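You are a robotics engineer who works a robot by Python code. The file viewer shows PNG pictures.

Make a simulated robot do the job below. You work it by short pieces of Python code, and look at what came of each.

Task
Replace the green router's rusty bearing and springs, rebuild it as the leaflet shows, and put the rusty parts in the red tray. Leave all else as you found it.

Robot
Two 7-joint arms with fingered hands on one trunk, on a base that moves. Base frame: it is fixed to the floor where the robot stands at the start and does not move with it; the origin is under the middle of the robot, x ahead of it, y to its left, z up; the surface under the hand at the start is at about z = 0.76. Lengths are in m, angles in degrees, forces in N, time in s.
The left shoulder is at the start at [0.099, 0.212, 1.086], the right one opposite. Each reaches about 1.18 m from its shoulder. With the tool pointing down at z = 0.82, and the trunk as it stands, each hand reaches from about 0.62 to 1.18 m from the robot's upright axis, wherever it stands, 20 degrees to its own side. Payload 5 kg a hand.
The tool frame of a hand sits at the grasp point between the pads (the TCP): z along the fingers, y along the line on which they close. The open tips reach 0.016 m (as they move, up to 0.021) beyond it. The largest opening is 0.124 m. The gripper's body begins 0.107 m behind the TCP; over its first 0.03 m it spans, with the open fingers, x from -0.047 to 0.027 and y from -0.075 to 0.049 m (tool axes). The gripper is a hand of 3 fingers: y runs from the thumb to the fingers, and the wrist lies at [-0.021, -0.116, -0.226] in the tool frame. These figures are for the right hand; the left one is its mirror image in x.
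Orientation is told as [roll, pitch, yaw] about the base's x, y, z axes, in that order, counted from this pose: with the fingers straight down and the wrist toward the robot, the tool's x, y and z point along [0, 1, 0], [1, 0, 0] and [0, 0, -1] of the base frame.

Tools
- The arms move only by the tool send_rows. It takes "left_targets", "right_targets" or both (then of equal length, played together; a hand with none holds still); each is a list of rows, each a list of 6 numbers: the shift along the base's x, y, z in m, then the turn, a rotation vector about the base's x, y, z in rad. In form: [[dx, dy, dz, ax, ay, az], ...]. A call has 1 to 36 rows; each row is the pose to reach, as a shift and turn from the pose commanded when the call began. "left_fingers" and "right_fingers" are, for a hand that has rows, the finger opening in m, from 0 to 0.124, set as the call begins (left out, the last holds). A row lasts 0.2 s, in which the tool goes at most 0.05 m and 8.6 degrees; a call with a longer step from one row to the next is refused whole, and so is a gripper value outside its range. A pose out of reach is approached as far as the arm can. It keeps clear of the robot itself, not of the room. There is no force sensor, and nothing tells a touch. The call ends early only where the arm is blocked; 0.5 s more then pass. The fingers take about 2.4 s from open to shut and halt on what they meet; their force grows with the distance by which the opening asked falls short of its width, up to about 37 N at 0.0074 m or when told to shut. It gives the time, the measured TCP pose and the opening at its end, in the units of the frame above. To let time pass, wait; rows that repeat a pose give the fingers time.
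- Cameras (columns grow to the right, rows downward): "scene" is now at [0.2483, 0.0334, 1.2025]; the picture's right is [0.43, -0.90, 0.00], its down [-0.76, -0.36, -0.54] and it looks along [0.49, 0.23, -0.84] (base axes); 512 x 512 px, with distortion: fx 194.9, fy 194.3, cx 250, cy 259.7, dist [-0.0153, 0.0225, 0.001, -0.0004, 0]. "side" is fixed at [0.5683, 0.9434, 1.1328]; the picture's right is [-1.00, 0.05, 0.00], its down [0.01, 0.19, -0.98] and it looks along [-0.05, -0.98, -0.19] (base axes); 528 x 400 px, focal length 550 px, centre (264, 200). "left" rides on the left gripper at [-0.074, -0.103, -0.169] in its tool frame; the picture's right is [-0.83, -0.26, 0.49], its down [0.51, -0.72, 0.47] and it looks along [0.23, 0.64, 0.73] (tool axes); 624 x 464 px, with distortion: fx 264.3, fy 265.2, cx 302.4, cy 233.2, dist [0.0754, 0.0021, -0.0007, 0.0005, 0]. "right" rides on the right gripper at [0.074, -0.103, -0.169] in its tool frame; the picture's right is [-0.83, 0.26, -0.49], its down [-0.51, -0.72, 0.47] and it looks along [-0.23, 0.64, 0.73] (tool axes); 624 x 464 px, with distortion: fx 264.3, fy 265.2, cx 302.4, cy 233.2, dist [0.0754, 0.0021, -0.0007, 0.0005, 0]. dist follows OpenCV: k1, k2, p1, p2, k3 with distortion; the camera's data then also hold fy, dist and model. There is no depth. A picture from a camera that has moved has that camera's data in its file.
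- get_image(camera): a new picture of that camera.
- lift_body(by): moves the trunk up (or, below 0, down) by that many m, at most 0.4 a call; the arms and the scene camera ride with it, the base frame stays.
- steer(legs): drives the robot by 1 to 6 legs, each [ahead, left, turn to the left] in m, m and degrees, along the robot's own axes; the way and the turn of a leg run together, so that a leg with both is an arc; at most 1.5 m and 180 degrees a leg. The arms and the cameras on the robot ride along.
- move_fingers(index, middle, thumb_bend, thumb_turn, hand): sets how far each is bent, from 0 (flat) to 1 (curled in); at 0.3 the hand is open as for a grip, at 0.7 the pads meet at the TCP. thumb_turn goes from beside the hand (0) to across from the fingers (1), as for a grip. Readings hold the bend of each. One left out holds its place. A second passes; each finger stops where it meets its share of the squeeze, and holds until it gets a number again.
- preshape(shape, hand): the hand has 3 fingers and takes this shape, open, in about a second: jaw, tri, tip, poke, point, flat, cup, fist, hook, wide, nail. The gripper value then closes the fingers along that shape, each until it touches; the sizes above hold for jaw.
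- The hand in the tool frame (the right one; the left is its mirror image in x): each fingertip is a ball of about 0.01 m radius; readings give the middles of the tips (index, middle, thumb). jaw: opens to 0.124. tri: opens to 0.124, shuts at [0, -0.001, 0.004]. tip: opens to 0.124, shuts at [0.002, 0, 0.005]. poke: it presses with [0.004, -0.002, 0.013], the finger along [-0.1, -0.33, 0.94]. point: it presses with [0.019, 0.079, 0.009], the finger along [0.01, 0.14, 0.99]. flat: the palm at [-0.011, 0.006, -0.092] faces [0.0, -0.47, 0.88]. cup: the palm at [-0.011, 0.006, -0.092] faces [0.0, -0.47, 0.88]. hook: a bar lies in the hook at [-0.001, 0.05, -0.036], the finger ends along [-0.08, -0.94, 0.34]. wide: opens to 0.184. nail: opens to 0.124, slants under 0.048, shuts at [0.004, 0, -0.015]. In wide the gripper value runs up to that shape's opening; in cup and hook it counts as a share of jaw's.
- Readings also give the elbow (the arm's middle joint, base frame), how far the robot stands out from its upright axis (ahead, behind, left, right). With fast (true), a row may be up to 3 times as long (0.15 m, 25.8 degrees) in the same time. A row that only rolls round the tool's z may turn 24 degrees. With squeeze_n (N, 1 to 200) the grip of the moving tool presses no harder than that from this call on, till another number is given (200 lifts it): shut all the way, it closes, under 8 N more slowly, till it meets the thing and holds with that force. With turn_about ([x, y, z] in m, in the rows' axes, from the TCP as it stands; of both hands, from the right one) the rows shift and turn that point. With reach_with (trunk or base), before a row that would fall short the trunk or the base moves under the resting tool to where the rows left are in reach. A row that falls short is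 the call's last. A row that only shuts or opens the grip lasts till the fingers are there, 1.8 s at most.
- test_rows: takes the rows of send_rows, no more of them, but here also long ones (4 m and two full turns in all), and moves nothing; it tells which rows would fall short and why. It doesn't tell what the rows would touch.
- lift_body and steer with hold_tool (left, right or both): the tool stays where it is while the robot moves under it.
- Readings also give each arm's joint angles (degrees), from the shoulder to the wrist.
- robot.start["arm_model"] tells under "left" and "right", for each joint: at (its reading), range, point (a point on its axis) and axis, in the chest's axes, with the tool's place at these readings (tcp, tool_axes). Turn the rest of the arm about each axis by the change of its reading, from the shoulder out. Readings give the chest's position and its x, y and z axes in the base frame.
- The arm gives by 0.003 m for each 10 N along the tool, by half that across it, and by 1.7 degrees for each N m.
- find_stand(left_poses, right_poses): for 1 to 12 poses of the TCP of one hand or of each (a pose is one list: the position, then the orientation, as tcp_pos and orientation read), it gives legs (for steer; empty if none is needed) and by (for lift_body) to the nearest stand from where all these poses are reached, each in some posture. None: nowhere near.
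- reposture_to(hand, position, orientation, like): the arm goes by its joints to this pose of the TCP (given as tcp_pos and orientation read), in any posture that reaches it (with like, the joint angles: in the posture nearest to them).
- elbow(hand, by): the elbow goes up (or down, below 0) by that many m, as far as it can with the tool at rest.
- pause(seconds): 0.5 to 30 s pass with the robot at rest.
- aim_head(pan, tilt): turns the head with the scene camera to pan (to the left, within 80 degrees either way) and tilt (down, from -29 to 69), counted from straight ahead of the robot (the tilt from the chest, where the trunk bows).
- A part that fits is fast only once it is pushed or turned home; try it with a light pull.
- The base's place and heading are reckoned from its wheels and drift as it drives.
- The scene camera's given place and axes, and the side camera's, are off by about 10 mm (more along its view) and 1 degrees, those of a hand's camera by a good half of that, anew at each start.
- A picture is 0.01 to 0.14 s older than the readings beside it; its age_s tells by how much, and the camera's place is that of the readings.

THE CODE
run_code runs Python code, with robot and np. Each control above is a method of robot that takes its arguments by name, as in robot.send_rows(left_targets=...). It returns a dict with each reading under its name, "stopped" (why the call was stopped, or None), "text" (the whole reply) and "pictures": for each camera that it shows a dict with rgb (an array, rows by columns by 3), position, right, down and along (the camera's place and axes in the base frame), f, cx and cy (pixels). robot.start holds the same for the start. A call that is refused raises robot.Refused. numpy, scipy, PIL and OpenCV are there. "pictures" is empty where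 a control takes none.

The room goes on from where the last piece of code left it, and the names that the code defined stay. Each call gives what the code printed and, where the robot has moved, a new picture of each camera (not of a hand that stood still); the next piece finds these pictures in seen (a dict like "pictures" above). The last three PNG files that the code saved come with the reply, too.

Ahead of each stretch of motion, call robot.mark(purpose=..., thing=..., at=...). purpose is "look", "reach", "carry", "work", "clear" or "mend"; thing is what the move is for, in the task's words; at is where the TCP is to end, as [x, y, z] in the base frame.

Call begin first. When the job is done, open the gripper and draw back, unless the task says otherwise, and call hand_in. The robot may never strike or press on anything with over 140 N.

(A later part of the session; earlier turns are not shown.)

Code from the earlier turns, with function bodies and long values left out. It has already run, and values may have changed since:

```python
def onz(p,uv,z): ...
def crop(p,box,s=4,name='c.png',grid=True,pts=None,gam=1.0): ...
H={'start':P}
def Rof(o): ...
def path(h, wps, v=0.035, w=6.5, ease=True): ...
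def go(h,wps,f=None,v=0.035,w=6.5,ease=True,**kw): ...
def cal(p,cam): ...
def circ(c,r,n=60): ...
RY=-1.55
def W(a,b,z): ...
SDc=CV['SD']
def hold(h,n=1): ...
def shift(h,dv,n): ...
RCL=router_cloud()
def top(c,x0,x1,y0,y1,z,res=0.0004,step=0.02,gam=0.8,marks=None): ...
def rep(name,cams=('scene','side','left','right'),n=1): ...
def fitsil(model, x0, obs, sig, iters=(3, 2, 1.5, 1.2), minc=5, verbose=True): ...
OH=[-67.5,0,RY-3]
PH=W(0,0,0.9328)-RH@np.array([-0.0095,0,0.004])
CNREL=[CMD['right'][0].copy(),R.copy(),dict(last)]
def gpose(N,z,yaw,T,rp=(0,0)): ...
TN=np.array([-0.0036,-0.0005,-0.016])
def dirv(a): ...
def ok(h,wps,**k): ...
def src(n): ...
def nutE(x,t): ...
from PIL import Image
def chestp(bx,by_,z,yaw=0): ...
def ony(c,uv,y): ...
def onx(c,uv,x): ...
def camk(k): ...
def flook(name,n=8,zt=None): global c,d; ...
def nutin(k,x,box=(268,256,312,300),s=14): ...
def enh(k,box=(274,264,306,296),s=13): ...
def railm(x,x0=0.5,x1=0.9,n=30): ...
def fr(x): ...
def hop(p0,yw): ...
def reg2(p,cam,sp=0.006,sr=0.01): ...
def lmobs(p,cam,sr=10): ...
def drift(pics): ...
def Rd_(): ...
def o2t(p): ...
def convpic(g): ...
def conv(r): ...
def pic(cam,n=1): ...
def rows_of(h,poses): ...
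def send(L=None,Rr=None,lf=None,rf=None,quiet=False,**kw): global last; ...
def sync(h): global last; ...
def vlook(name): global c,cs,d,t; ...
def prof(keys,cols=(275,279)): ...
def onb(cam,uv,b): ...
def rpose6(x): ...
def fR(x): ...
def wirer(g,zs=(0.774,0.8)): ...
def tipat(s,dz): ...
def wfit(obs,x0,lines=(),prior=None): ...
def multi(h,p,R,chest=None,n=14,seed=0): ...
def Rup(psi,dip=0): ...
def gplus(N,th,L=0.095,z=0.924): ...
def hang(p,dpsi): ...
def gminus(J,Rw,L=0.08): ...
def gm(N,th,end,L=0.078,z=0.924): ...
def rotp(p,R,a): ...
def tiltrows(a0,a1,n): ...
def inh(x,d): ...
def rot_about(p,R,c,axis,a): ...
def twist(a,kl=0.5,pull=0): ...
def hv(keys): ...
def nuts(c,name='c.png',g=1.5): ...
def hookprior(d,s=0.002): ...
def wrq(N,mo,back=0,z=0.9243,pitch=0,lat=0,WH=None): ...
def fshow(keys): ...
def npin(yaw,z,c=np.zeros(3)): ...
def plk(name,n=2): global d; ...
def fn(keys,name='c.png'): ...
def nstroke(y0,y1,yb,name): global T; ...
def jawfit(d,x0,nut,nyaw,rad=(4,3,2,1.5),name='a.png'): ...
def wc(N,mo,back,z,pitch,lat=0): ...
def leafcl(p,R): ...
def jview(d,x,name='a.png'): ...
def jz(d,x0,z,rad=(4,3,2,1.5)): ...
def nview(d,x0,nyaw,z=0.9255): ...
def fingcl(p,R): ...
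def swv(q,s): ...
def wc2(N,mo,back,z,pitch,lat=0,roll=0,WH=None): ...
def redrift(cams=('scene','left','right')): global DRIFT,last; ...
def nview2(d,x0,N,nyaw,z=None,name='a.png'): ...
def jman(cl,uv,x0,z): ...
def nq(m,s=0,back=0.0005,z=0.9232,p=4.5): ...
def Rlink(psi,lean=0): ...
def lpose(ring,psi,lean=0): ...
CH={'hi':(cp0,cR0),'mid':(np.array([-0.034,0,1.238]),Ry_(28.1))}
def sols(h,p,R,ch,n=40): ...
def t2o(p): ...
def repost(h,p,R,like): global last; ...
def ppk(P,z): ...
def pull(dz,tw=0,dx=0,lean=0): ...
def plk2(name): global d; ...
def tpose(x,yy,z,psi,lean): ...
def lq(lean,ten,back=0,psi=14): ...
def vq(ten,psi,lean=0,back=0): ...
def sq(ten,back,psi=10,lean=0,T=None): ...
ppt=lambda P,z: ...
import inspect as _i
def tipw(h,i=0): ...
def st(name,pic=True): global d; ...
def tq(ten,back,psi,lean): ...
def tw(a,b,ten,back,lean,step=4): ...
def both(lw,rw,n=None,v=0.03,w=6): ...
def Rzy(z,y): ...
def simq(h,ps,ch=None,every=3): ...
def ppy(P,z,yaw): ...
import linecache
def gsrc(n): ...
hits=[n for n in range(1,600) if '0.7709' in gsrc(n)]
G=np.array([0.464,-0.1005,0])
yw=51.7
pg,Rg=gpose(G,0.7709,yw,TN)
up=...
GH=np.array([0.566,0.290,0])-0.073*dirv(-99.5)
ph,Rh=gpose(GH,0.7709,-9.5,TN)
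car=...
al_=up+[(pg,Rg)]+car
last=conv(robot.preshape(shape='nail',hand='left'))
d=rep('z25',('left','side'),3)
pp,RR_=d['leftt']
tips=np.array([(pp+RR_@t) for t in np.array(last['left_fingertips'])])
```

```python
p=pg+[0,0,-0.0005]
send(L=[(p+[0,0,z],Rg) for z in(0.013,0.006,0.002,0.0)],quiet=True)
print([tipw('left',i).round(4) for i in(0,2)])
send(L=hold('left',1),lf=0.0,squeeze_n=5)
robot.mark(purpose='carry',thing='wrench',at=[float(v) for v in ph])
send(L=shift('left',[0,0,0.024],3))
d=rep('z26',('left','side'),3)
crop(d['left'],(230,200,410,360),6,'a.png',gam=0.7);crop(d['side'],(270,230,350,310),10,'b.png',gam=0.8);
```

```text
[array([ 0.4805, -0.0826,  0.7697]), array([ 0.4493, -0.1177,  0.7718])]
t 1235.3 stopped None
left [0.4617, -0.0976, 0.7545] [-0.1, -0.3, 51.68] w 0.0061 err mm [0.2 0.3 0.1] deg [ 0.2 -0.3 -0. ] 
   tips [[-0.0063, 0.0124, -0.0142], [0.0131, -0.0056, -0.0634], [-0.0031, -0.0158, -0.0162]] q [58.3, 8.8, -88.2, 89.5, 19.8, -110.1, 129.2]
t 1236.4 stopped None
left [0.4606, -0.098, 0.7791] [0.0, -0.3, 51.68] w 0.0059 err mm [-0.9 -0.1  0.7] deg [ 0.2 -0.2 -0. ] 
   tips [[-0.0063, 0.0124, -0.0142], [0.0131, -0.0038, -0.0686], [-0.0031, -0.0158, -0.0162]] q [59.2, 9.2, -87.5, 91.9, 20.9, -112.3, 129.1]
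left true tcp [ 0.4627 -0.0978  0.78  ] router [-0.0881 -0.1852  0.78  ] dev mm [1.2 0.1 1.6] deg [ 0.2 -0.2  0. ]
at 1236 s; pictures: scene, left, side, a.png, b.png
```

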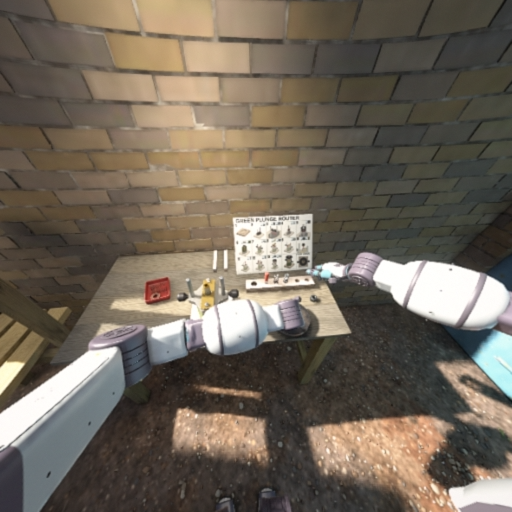

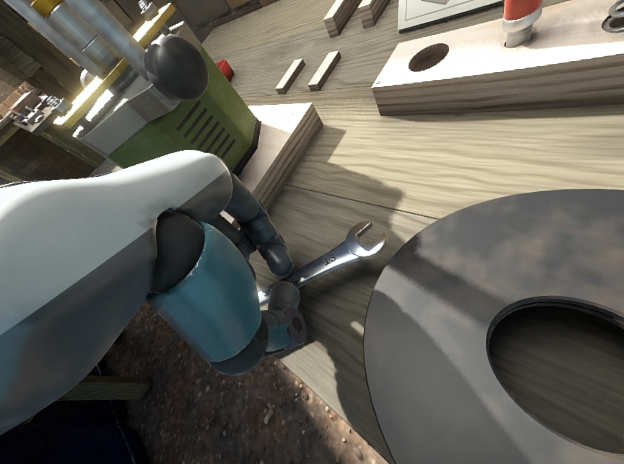

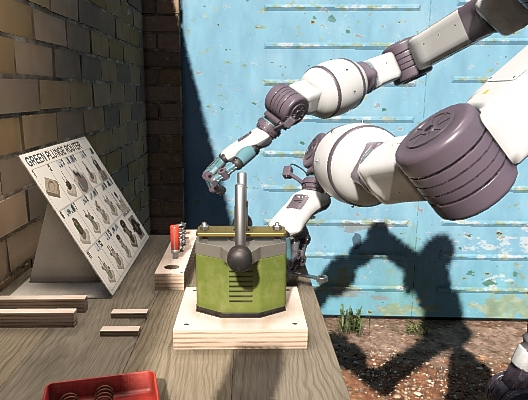

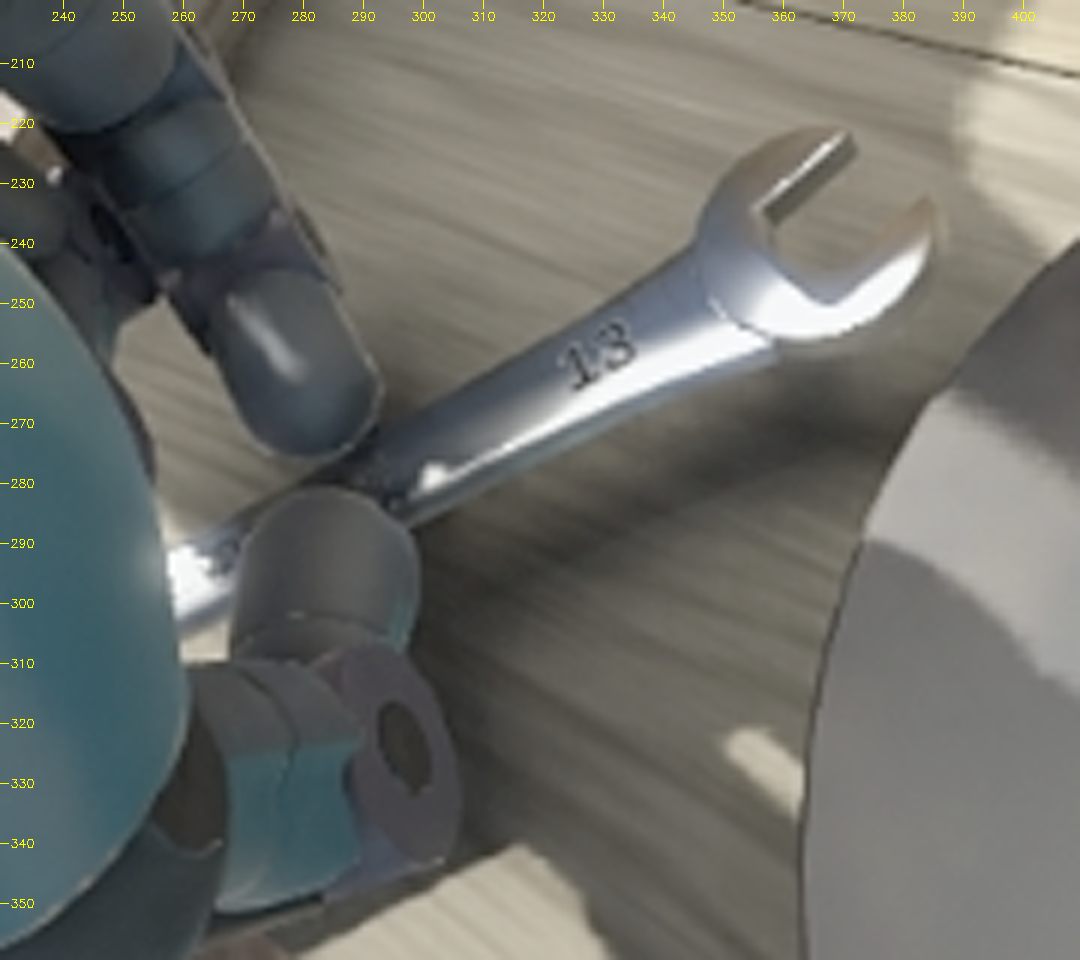

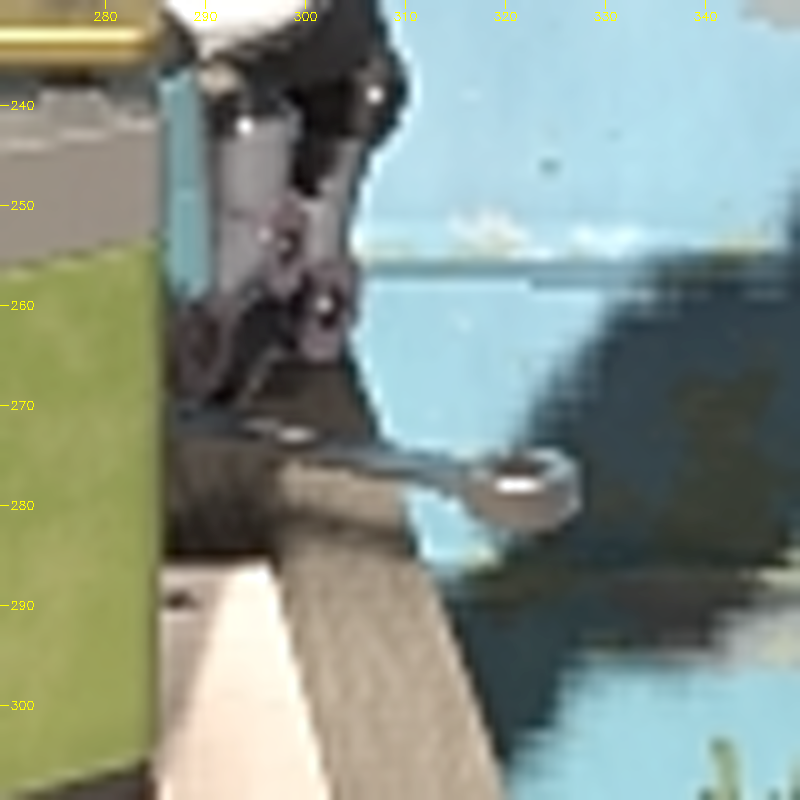

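```python
for z0,z1 in((0.79,0.83),(0.83,0.88),(0.88,0.94),(0.94,1.01)):
    m=RCL[(RCL[:,2]>=z0)&(RCL[:,2]<z1)]
    if len(m): print(z0,z1,m[:,0].min().round(3),m[:,1].min().round(3),m[:,1].max().round(3))
print(onx(SDc,(286,250),0.48) if False else '', [ony(SDc,(285.5,v),0.085) for v in(235,260,290)])
k0=[k for k in H if 'scene' in H[k]][0];print(k0)
c0=cal(H[k0]['scene'],'scene')
d=rep('z27',('scene','side'),3)
Image.fromarray(np.hstack([top(c0,0.40,0.80,0.15,0.55,0.763,res=0.0005,step=0.05),top(d['scenec'],0.40,0.80,0.15,0.55,0.763,res=0.0005,step=0.05)])).save('a.png')
```

```text
0.79 0.83 0.454 -0.008 0.178
0.83 0.88 0.485 -0.043 0.213
0.88 0.94 0.485 -0.043 0.213
0.94 1.01 0.544 0.021 0.15
 [array([[0.4837, 0.085 , 0.9106]]), array([[0.4832, 0.085 , 0.8687]]), array([[0.4825, 0.085 , 0.8174]])]
start
at 1236 s; pictures: a.png
```

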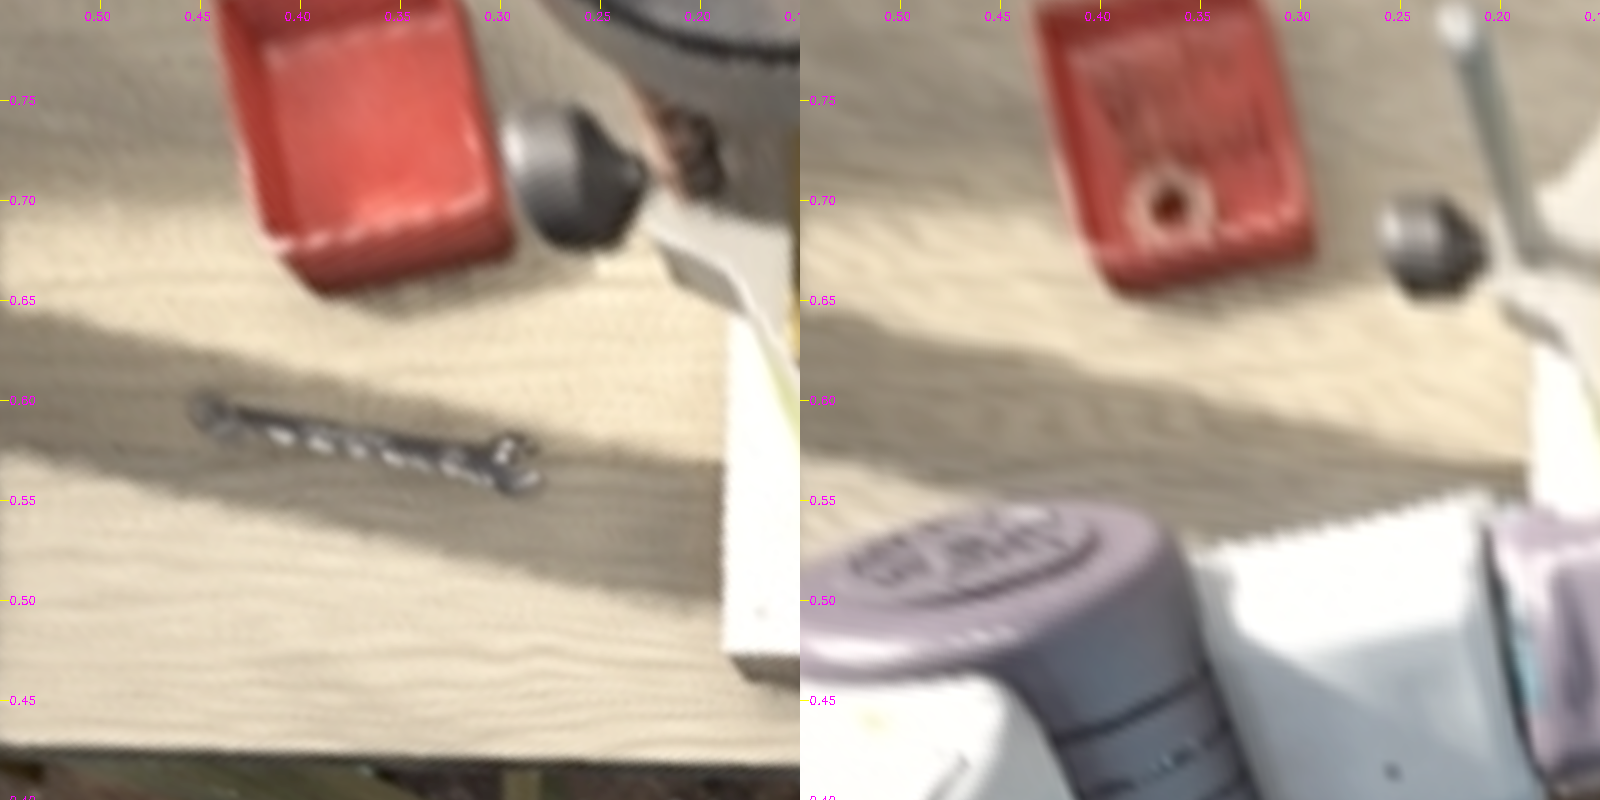

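```python
GH=np.array([0.567,0.292,0])-0.073*dirv(-99.7);ph,Rh=gpose(GH,0.7709,-9.7,TN);print(ph)
car=[([0.45,-0.092,0.81],[0,0,42]),([0.43,-0.06,0.88],[0,0,15]),([0.43,0.02,0.92],[0,0,-5]),([0.435,0.16,0.92],Rh),([0.49,0.30,0.87],Rh),(ph+[-0.012,-0.004,0.045],Rh),(ph+[0,0,0.014],Rh,0.015)]
if ok('left',car):
    r=go('left',car,v=0.028,w=5)
d=rep('z28',('left','side'),3)
crop(d['left'],(230,200,410,360),6,'a.png',gam=0.7);crop(d['side'],(180,320,330,400),8,'b.png',gam=0.8);
```

```text
[0.5804 0.3674 0.7549]
t 1243.0 stopped None
left [0.5808, 0.3681, 0.7686] [0.0, -0.3, -9.32] w 0.006 err mm [ 0.4  0.7 -0.3] deg [-0.  -0.3  0.4] 
   tips [[-0.0063, 0.0124, -0.0142], [0.0131, -0.0038, -0.0686], [-0.0031, -0.0158, -0.0162]] q [74.6, 59.9, -101.4, 92.9, 35.7, -29.2, 57.7]
left true tcp [0.582  0.368  0.7688] router [0.0186 0.2836 0.7688] dev mm [ 1.6  0.6 -0.1] deg [ 0.1 -0.2  0.4]
at 1243 s; pictures: scene, left, side, a.png, b.png
```

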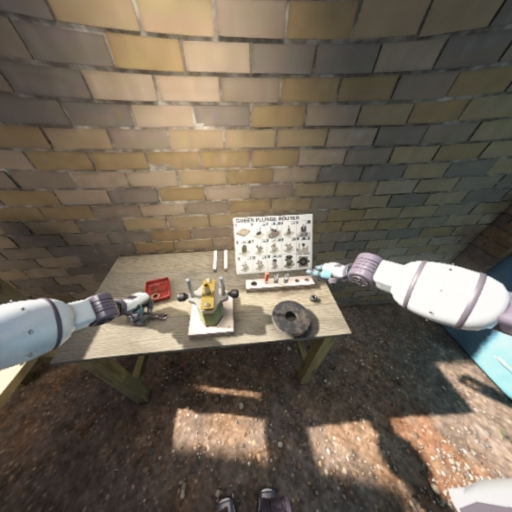

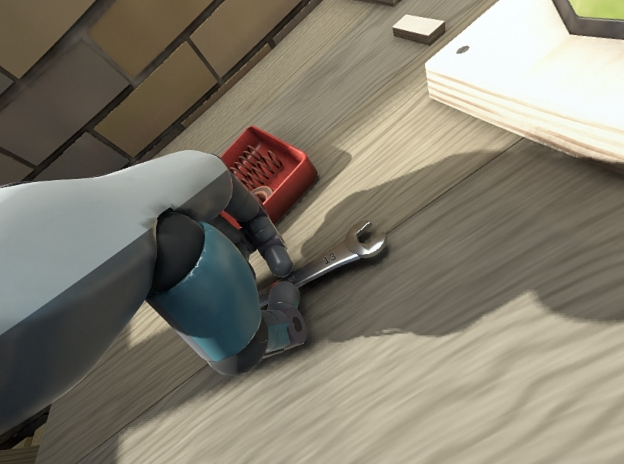

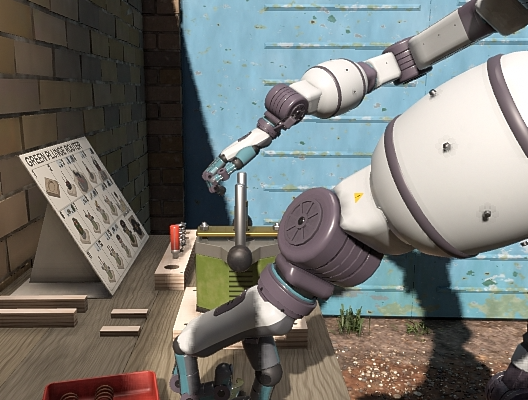

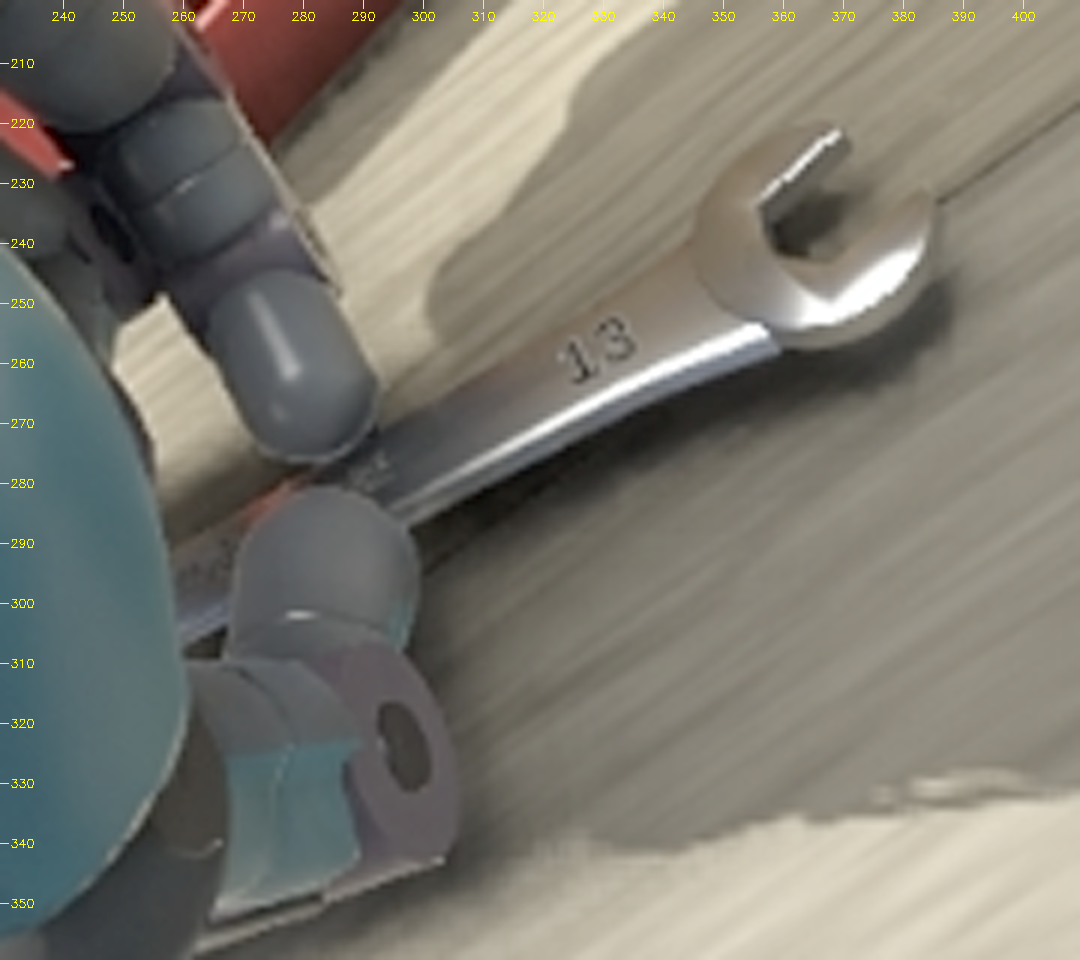

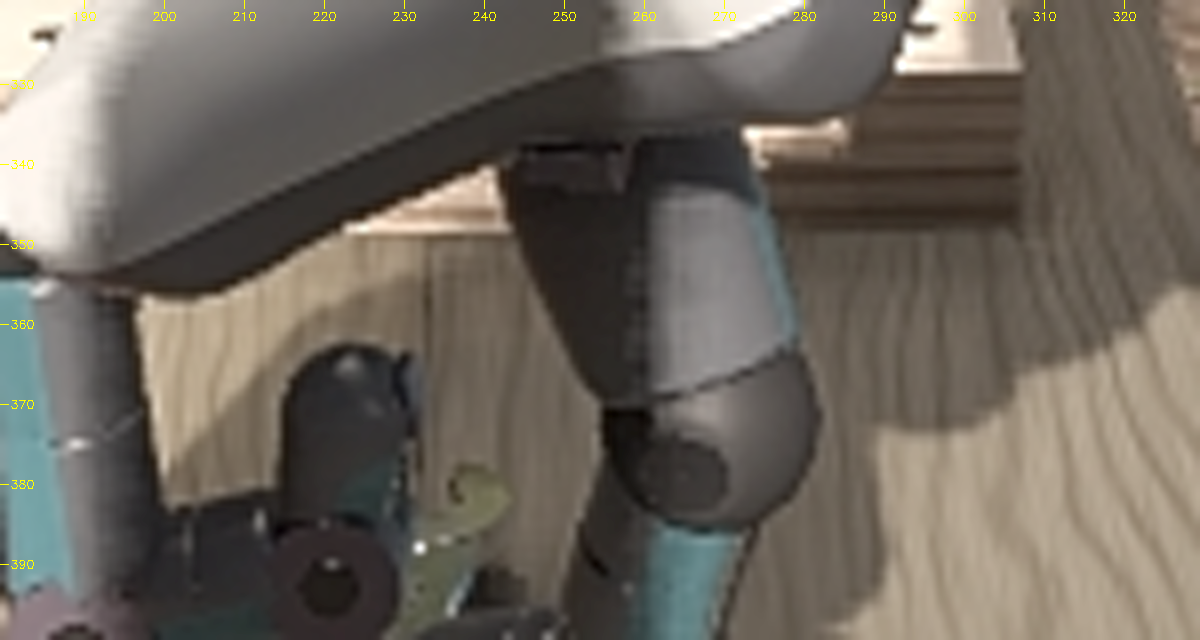

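```python
p=ph+[-0.001,0,0.001]
send(L=[(p+[0,0,z],Rh) for z in(0.007,0.002,0.0)],quiet=True)
robot.mark(purpose='clear',thing='wrench',at=[float(v) for v in p+[0,0,0.05]])
send(L=hold('left',1),lf=0.024,quiet=True)
r=go('left',[(p+[0,0,0.012],Rh,0.008),(p+[-0.005,0,0.06],Rh,0.025)],ease=False)
d=rep('z29',('left','side','scene'),3)
Image.fromarray(np.hstack([top(c0,0.45,0.70,0.22,0.50,0.763,res=0.0004,step=0.05),top(d['leftc'],0.45,0.70,0.22,0.50,0.764,res=0.0004,step=0.05)])).save('a.png')
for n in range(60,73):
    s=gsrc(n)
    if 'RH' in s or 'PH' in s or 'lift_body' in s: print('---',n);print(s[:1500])
```

```text
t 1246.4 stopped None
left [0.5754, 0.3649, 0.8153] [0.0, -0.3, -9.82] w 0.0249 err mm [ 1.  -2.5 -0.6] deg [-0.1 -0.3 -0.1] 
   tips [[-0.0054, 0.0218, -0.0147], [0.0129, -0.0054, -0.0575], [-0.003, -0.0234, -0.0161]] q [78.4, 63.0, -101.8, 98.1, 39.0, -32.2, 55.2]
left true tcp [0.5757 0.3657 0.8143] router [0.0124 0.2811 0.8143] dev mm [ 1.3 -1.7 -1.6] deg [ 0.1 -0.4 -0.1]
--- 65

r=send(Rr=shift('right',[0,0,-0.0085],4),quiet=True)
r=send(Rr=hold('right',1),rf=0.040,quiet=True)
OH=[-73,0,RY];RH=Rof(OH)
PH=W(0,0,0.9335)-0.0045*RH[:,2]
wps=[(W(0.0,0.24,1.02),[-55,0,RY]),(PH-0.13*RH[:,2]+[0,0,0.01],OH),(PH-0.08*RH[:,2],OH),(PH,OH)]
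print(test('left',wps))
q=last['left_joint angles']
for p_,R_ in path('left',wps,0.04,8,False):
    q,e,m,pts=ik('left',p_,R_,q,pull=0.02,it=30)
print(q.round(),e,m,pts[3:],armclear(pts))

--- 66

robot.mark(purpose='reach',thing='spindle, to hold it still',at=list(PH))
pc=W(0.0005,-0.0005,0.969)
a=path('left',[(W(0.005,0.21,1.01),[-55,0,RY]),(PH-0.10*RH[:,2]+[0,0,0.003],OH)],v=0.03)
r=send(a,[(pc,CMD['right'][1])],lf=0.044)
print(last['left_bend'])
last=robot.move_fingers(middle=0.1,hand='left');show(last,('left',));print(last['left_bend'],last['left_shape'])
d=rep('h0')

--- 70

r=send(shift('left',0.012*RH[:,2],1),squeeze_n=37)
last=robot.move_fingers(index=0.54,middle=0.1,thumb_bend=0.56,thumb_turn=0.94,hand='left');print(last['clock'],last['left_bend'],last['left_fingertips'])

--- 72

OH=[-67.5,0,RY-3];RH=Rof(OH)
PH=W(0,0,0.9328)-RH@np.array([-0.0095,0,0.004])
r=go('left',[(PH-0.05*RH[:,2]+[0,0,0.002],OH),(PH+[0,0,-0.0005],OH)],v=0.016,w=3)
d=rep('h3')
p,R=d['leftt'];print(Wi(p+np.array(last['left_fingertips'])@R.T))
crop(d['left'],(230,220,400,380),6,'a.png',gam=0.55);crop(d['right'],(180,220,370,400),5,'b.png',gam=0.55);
at 1246 s; pictures: scene, left, side, a.png
```

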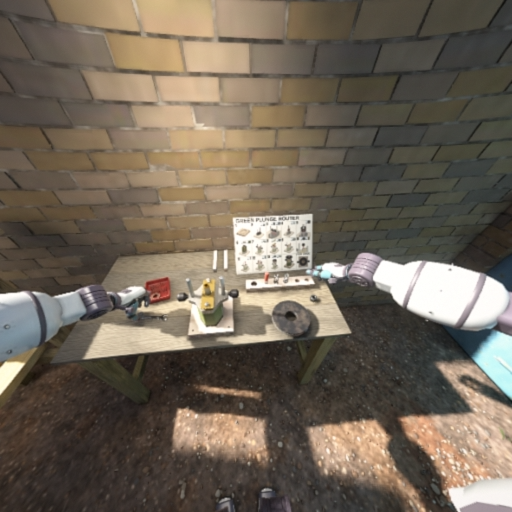

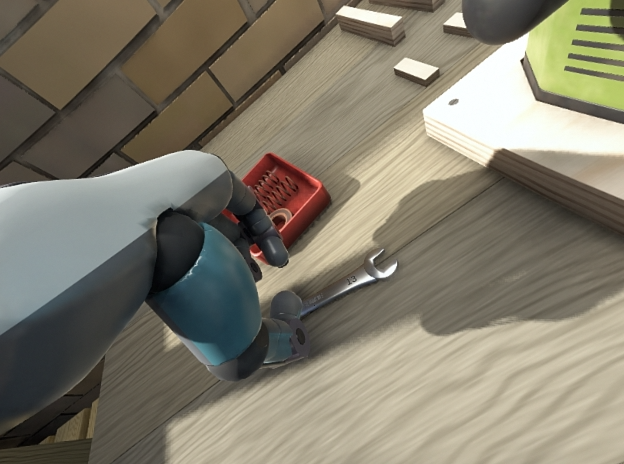

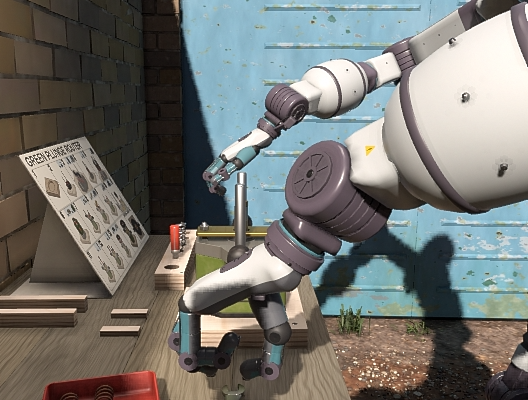

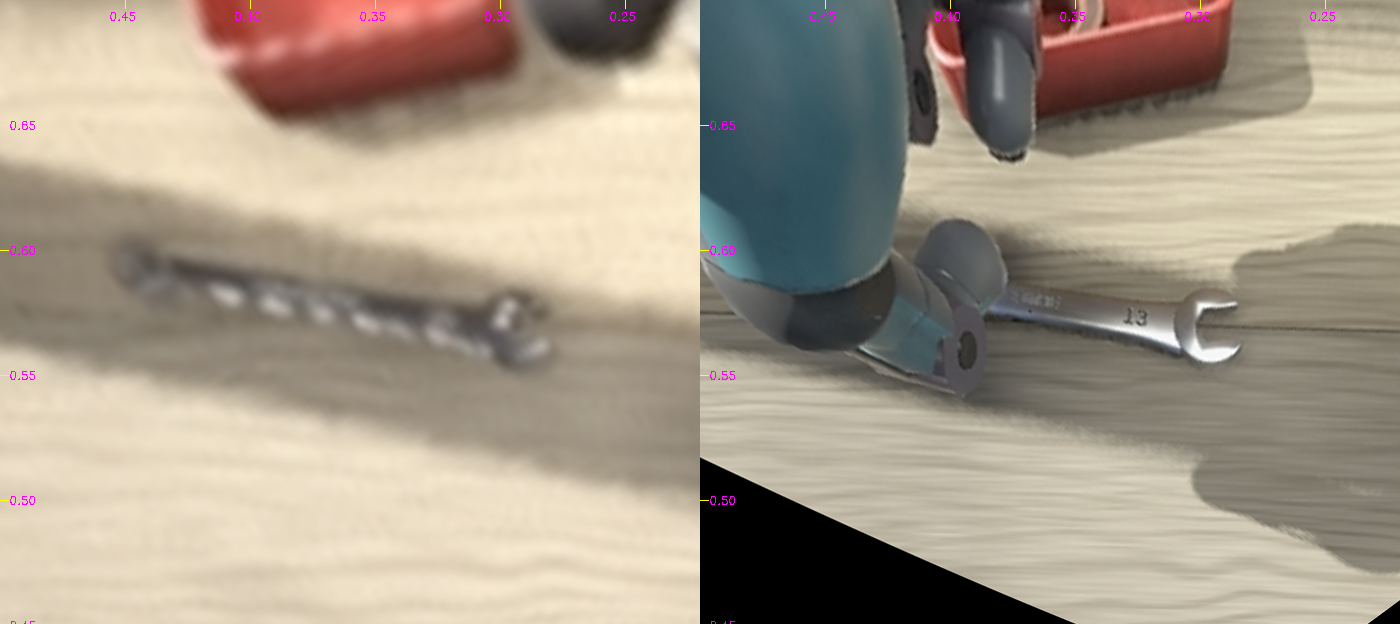

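```python
for k in('h3','k7','k30','k32','n0'):
    if k in H:
        r_=H[k]['r'];print(k,r_['clock'],r_.get('robot x, y, heading'),r_['chest position'],r_['left_joint angles'],r_['right_joint angles'],r_['left_tcp_pos'],r_['left_fingertips'],r_['right_tcp_pos'],r_['right_fingertips'])
print(PH,OH)
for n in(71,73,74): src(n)
for ch in('hi','mid','low'):
    S_=sols('left',PH,Rof(OH),CH[ch],20)
    print(ch,[(s[0].round(0).tolist(),round(float(s[1]),0),s[2][3].round(2).tolist()) for s in S_[:4]])
```

```text
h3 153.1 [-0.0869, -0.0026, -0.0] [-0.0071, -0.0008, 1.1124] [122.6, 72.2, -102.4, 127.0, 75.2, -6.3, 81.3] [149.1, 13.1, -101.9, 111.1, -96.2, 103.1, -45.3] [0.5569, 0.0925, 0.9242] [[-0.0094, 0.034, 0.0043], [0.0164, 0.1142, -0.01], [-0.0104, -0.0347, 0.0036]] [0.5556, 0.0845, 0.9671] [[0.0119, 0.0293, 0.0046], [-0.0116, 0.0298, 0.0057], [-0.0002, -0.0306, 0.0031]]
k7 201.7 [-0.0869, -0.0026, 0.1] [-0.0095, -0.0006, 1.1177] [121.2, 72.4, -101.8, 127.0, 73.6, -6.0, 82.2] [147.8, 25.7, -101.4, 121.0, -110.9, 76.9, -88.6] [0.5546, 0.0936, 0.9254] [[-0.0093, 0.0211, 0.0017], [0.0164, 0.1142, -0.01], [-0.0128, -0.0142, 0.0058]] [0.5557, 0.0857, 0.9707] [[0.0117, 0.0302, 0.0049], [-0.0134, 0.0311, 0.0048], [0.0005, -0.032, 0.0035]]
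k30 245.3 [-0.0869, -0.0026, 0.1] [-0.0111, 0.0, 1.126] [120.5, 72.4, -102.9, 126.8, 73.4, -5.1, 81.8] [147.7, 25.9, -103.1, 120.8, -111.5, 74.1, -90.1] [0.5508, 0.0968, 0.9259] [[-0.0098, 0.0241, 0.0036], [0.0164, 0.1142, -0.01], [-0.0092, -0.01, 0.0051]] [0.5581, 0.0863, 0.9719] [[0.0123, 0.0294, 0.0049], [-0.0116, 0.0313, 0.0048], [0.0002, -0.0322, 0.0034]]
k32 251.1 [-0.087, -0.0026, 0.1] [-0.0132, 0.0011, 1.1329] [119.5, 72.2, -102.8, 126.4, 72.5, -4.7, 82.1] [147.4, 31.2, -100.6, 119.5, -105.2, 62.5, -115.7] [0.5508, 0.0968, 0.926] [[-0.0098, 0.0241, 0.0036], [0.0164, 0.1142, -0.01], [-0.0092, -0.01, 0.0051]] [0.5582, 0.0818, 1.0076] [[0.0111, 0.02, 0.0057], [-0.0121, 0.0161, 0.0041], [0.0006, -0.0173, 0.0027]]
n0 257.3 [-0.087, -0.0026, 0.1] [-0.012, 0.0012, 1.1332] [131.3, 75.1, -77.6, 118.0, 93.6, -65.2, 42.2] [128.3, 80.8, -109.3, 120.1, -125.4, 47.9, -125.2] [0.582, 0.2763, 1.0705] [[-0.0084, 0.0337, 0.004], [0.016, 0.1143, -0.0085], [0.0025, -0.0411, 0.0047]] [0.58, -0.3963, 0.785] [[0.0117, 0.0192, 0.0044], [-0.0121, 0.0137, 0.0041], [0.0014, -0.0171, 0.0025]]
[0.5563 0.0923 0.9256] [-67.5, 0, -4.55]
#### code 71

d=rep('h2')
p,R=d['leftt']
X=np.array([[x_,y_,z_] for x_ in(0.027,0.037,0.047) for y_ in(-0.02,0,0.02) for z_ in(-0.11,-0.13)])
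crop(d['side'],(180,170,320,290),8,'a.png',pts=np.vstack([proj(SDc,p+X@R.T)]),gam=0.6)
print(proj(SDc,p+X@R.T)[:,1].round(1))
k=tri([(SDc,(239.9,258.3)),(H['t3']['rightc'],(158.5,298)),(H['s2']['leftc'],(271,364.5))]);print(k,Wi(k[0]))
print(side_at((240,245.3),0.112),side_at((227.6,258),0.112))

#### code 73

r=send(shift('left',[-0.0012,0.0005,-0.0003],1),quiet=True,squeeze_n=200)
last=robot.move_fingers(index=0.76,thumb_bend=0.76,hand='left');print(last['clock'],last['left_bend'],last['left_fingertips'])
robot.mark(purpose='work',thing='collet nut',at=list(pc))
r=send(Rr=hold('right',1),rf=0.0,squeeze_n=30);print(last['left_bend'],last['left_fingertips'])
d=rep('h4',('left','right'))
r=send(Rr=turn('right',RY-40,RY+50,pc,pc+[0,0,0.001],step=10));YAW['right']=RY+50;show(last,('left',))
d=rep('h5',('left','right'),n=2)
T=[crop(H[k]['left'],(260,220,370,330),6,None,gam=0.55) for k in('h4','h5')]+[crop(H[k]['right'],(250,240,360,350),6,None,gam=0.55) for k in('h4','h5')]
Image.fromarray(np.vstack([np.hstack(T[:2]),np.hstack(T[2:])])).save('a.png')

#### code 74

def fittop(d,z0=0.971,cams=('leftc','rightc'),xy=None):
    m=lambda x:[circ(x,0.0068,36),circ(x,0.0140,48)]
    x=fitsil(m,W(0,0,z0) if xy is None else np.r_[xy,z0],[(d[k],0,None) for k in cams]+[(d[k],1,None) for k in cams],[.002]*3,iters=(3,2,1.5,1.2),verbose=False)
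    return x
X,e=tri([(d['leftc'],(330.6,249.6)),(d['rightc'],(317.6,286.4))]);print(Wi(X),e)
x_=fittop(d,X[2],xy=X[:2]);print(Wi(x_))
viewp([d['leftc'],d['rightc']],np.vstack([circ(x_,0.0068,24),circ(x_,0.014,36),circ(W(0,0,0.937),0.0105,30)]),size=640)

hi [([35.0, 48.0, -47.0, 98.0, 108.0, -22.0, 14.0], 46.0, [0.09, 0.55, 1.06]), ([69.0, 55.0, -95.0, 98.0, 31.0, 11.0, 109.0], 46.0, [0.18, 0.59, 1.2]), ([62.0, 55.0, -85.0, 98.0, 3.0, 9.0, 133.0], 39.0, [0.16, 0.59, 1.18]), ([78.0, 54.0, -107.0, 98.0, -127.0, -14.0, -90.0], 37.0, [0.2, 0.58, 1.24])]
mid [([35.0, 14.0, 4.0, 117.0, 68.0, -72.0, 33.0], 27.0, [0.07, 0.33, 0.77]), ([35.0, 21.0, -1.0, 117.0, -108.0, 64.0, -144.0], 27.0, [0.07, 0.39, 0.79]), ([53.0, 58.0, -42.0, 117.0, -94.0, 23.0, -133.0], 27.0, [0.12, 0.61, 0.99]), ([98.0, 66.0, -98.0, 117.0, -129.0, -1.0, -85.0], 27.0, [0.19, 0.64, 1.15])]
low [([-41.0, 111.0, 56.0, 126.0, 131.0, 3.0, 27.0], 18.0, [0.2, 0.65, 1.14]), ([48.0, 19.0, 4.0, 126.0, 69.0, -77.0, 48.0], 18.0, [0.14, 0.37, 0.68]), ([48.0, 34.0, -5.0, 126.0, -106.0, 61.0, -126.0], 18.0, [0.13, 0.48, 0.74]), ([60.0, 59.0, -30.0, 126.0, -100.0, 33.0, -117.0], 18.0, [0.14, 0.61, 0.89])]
at 1246 s; pictures: none, as the robot has not moved
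```

```python
d=rep('z30',('right','scene'),4)
c=d['rightc']
xt0=onz(c,(261.5,286.5),0.7794)[0];print(xt0)
m=lambda x:[circ(x,0.0068,36),circ(x,0.0140,48)]
Image.fromarray(np.hstack([top(c,0.555,0.615,-0.425,-0.365,0.7794,res=0.0001,step=0.01,gam=0.55),top(c,0.555,0.615,-0.425,-0.365,0.7604,res=0.0001,step=0.01,gam=0.55)])).save('a.png')
crop(c,(235,265,290,320),16,'b.png',gam=0.55);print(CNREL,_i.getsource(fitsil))
```

```text
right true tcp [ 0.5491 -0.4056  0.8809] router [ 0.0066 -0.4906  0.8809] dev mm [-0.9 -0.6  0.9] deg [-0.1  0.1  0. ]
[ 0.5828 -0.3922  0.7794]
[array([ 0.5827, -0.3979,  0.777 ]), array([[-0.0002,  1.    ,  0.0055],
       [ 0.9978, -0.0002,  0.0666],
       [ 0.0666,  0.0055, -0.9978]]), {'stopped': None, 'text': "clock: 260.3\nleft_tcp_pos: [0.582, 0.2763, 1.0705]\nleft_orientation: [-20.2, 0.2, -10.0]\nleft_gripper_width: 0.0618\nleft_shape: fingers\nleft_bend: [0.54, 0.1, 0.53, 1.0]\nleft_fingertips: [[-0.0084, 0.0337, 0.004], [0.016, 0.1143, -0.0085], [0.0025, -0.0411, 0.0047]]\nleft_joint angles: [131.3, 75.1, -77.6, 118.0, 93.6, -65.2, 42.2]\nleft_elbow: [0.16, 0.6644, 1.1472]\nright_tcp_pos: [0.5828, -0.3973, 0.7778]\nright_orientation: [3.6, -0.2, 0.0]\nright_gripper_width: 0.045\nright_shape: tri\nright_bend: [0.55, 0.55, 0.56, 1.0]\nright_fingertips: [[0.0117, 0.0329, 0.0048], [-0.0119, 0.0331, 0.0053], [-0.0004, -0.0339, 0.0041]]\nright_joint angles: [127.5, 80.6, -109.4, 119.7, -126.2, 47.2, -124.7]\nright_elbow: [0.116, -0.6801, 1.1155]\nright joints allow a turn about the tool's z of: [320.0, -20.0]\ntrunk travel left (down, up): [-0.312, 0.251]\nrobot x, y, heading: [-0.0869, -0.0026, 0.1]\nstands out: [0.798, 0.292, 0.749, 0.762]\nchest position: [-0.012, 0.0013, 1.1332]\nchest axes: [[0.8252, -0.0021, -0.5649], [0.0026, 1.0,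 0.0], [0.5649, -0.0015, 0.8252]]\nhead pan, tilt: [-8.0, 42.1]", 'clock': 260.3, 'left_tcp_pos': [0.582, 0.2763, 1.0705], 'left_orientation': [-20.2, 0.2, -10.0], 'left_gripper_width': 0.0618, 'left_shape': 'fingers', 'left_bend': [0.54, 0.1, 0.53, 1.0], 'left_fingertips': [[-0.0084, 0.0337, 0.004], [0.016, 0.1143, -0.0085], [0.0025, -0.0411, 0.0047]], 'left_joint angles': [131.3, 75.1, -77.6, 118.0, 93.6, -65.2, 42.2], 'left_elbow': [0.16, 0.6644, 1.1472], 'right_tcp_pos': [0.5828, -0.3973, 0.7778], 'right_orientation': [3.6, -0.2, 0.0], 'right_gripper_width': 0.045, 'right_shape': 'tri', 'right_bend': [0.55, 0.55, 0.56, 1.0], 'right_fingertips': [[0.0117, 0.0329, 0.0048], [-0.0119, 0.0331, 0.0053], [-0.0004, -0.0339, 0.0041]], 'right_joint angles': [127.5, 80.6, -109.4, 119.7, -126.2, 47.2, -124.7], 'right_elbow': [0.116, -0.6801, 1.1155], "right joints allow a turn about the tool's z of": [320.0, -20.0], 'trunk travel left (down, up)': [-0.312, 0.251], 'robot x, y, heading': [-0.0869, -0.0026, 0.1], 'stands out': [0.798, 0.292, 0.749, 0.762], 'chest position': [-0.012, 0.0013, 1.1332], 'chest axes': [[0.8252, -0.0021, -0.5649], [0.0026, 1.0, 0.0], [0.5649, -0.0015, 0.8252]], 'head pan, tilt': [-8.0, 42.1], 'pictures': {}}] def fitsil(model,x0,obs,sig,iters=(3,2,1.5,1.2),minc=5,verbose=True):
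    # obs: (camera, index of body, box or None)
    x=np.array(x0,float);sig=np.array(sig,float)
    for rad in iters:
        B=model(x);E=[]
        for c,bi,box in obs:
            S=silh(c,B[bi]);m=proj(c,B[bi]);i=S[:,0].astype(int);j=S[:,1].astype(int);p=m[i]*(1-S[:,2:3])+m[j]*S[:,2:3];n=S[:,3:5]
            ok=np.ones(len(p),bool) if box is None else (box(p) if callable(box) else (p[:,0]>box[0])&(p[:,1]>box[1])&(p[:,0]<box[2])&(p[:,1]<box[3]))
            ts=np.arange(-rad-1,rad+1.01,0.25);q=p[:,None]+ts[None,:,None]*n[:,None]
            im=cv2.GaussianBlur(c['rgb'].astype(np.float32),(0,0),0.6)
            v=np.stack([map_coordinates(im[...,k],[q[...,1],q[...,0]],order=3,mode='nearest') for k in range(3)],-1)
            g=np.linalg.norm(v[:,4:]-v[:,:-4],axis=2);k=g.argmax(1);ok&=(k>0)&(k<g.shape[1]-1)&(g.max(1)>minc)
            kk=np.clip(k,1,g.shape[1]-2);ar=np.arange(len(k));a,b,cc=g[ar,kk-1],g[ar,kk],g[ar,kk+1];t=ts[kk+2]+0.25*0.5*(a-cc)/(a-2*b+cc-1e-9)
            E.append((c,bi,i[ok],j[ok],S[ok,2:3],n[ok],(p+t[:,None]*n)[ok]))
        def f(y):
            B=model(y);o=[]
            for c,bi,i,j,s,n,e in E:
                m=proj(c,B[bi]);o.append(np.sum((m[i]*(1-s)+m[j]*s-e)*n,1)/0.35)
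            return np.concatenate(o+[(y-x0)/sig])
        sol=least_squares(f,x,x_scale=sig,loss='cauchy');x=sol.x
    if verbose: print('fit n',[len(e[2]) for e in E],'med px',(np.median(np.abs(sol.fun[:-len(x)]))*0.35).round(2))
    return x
at 1246 s; pictures: a.png, b.png
```

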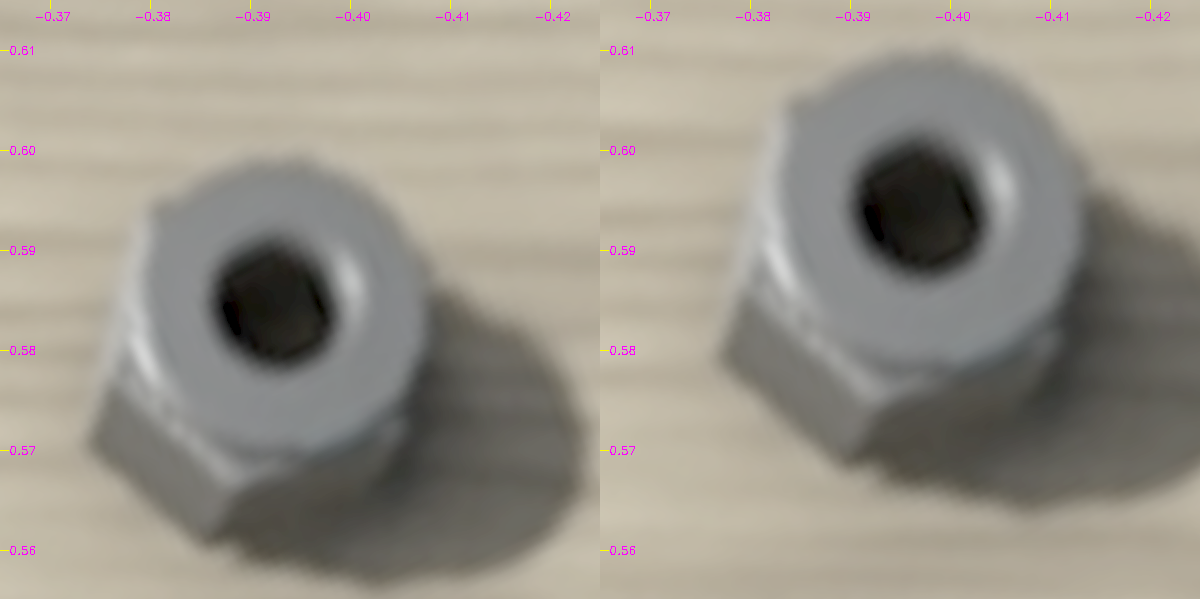

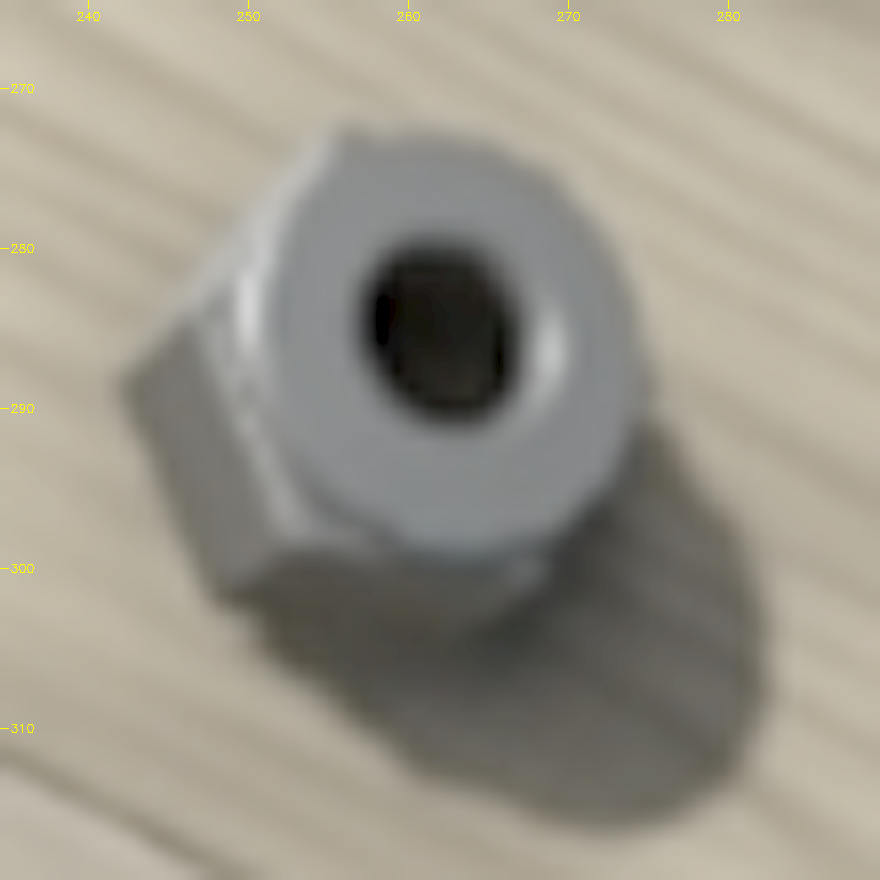

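```python
CNP=np.array([0.5845,-0.3927,0.7604])
pn=np.r_[CNP[:2],0.7765];Rn=Rof([0,0,18])
RH=Rof(OH)
lw=[([0.572,0.35,0.90],[-10,0,-8]),(W(0.005,0.23,1.0),[-50,0,RY]),(PH-0.125*RH[:,2]+[0,0,0.012],OH)]
rw=[(pn+[-0.004,-0.002,0.06],Rn),(pn+[0,0,0.03],Rn,0.015)]
L,Rr=both(lw,rw,v=0.035,w=6.5)
print(len(L),ok('left',L+[(PH-0.05*RH[:,2],RH),(PH,RH)]),ok('right',Rr))
simq('left',L+[(PH-0.05*RH[:,2],RH),(PH,RH)])
PS=np.array([0.5553,0.0852,0.975])
tr=[(pn,Rn),(pn+[0,0,0.08],Rn),([0.57,-0.25,0.98],[0,0,30]),([0.56,-0.06,1.06],[0,0,45]),(PS+[0,0,0.07],[0,0,48]),(PS,[0,0,48]),(PS,[0,0,0]),(PS,[0,0,-42])]
print(ok('right',rw+tr));simq('right',path('right',rw+tr),every=4);
```

```text
14 True True
0 [0.574 0.365 0.828] [  79.   64. -101.   99.   42.  -32.   53.] e 0.0000 mg 45 wrist [0.46 0.41 1.05] elb [0.14 0.63 1.27] [0.206 0.514]
3 [0.572 0.347 0.908] [ 83.  69. -98. 103.  62. -30.  44.] e 0.0000 mg 41 wrist [0.47 0.43 1.12] elb [0.12 0.65 1.3 ] [0.265 0.552]
6 [0.569 0.331 0.955] [ 81.  72. -94. 101.  96. -22.  25.] e 0.0000 mg 43 wrist [0.46 0.48 1.13] elb [0.09 0.66 1.3 ] [0.303 0.568]
9 [0.567 0.31  0.999] [ 67.  73. -79. 100. 130. -22.   2.] e 0.0000 mg 34 wrist [0.46 0.5  1.13] elb [0.07 0.66 1.27] [0.315 0.56 ]
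12 [0.566 0.219 0.987] [ 48.  63. -59.  98. 140. -24.  -7.] e 0.0000 mg 24 wrist [0.47 0.44 1.06] elb [0.08 0.63 1.18] [0.234 0.479]
15 [0.556 0.092 0.926] [ 45.  52. -61.  98. 126. -15.   2.] e 0.0000 mg 38 wrist [0.46 0.32 0.99] elb [0.12 0.57 1.11] [0.108 0.402]
True
0 [ 0.554 -0.404  0.875] [ 50.  70. -62. 106.  42. -47.  47.] e 0.0000 mg 38 wrist [ 0.44 -0.43  1.1 ] elb [ 0.07 -0.65  1.22] [0.29  0.525]
4 [ 0.583 -0.394  0.819] [ 53.  64. -66.  94.  56. -35.  20.] e 0.0000 mg 50 wrist [ 0.48 -0.45  1.04] elb [ 0.1  -0.63  1.2 ] [0.243 0.483]
8 [ 0.584 -0.393  0.855] [ 54.  66. -65.  97.  58. -38.  20.] e 0.0000 mg 47 wrist [ 0.48 -0.45  1.08] elb [ 0.1  -0.63  1.21] [0.278 0.498]
12 [ 0.574 -0.291  0.945] [ 60.  64. -64. 108.  59. -49.  19.] e 0.0000 mg 36 wrist [ 0.48 -0.36  1.17] elb [ 0.13 -0.63  1.22] [0.352 0.49 ]
16 [ 0.566 -0.174  1.012] [ 67.  56. -64. 113.  61. -59.  19.] e 0.0000 mg 31 wrist [ 0.48 -0.26  1.24] elb [ 0.19 -0.59  1.22] [0.321 0.447]
20 [ 0.56  -0.046  1.059] [ 73.  44. -66. 112.  62. -66.  19.] e 0.0000 mg 32 wrist [ 0.49 -0.14  1.28] elb [ 0.27 -0.52  1.21] [0.281 0.402]
24 [0.555 0.085 1.04 ] [ 75.  30. -70. 107.  55. -68.  25.] e 0.0000 mg 37 wrist [ 0.49 -0.02  1.27] elb [ 0.33 -0.42  1.19] [0.198 0.364]
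28 [0.555 0.085 0.975] [ 69.  29. -72. 107.  41. -70.  40.] e 0.0000 mg 37 wrist [0.47 0.   1.2 ] elb [ 0.31 -0.41  1.15] [0.142 0.328]
32 [0.555 0.085 0.975] [ 68.  24. -72. 108.  28. -86.  66.] e 0.0000 mg 29 wrist [0.44 0.05 1.2 ] elb [ 0.32 -0.37  1.13] [0.142 0.311]
36 [0.555 0.085 0.975] [  69.   19.  -75.  105.   24. -103.   88.] e 0.0000 mg 12 wrist [0.44 0.1  1.2 ] elb [ 0.33 -0.33  1.13] [0.14  0.309]
40 [0.555 0.085 0.975] [  75.   14.  -80.   99.   32. -114.  113.] e 0.0000 mg 1 wrist [0.45 0.14 1.2 ] elb [ 0.36 -0.29  1.17] [0.122 0.329]
41 [0.555 0.085 0.975] [  77.   14.  -83.   98.   35. -114.  117.] e 0.0000 mg 1 wrist [0.46 0.15 1.2 ] elb [ 0.37 -0.29  1.18] [0.123 0.331]
at 1246 s; pictures: scene, side
```

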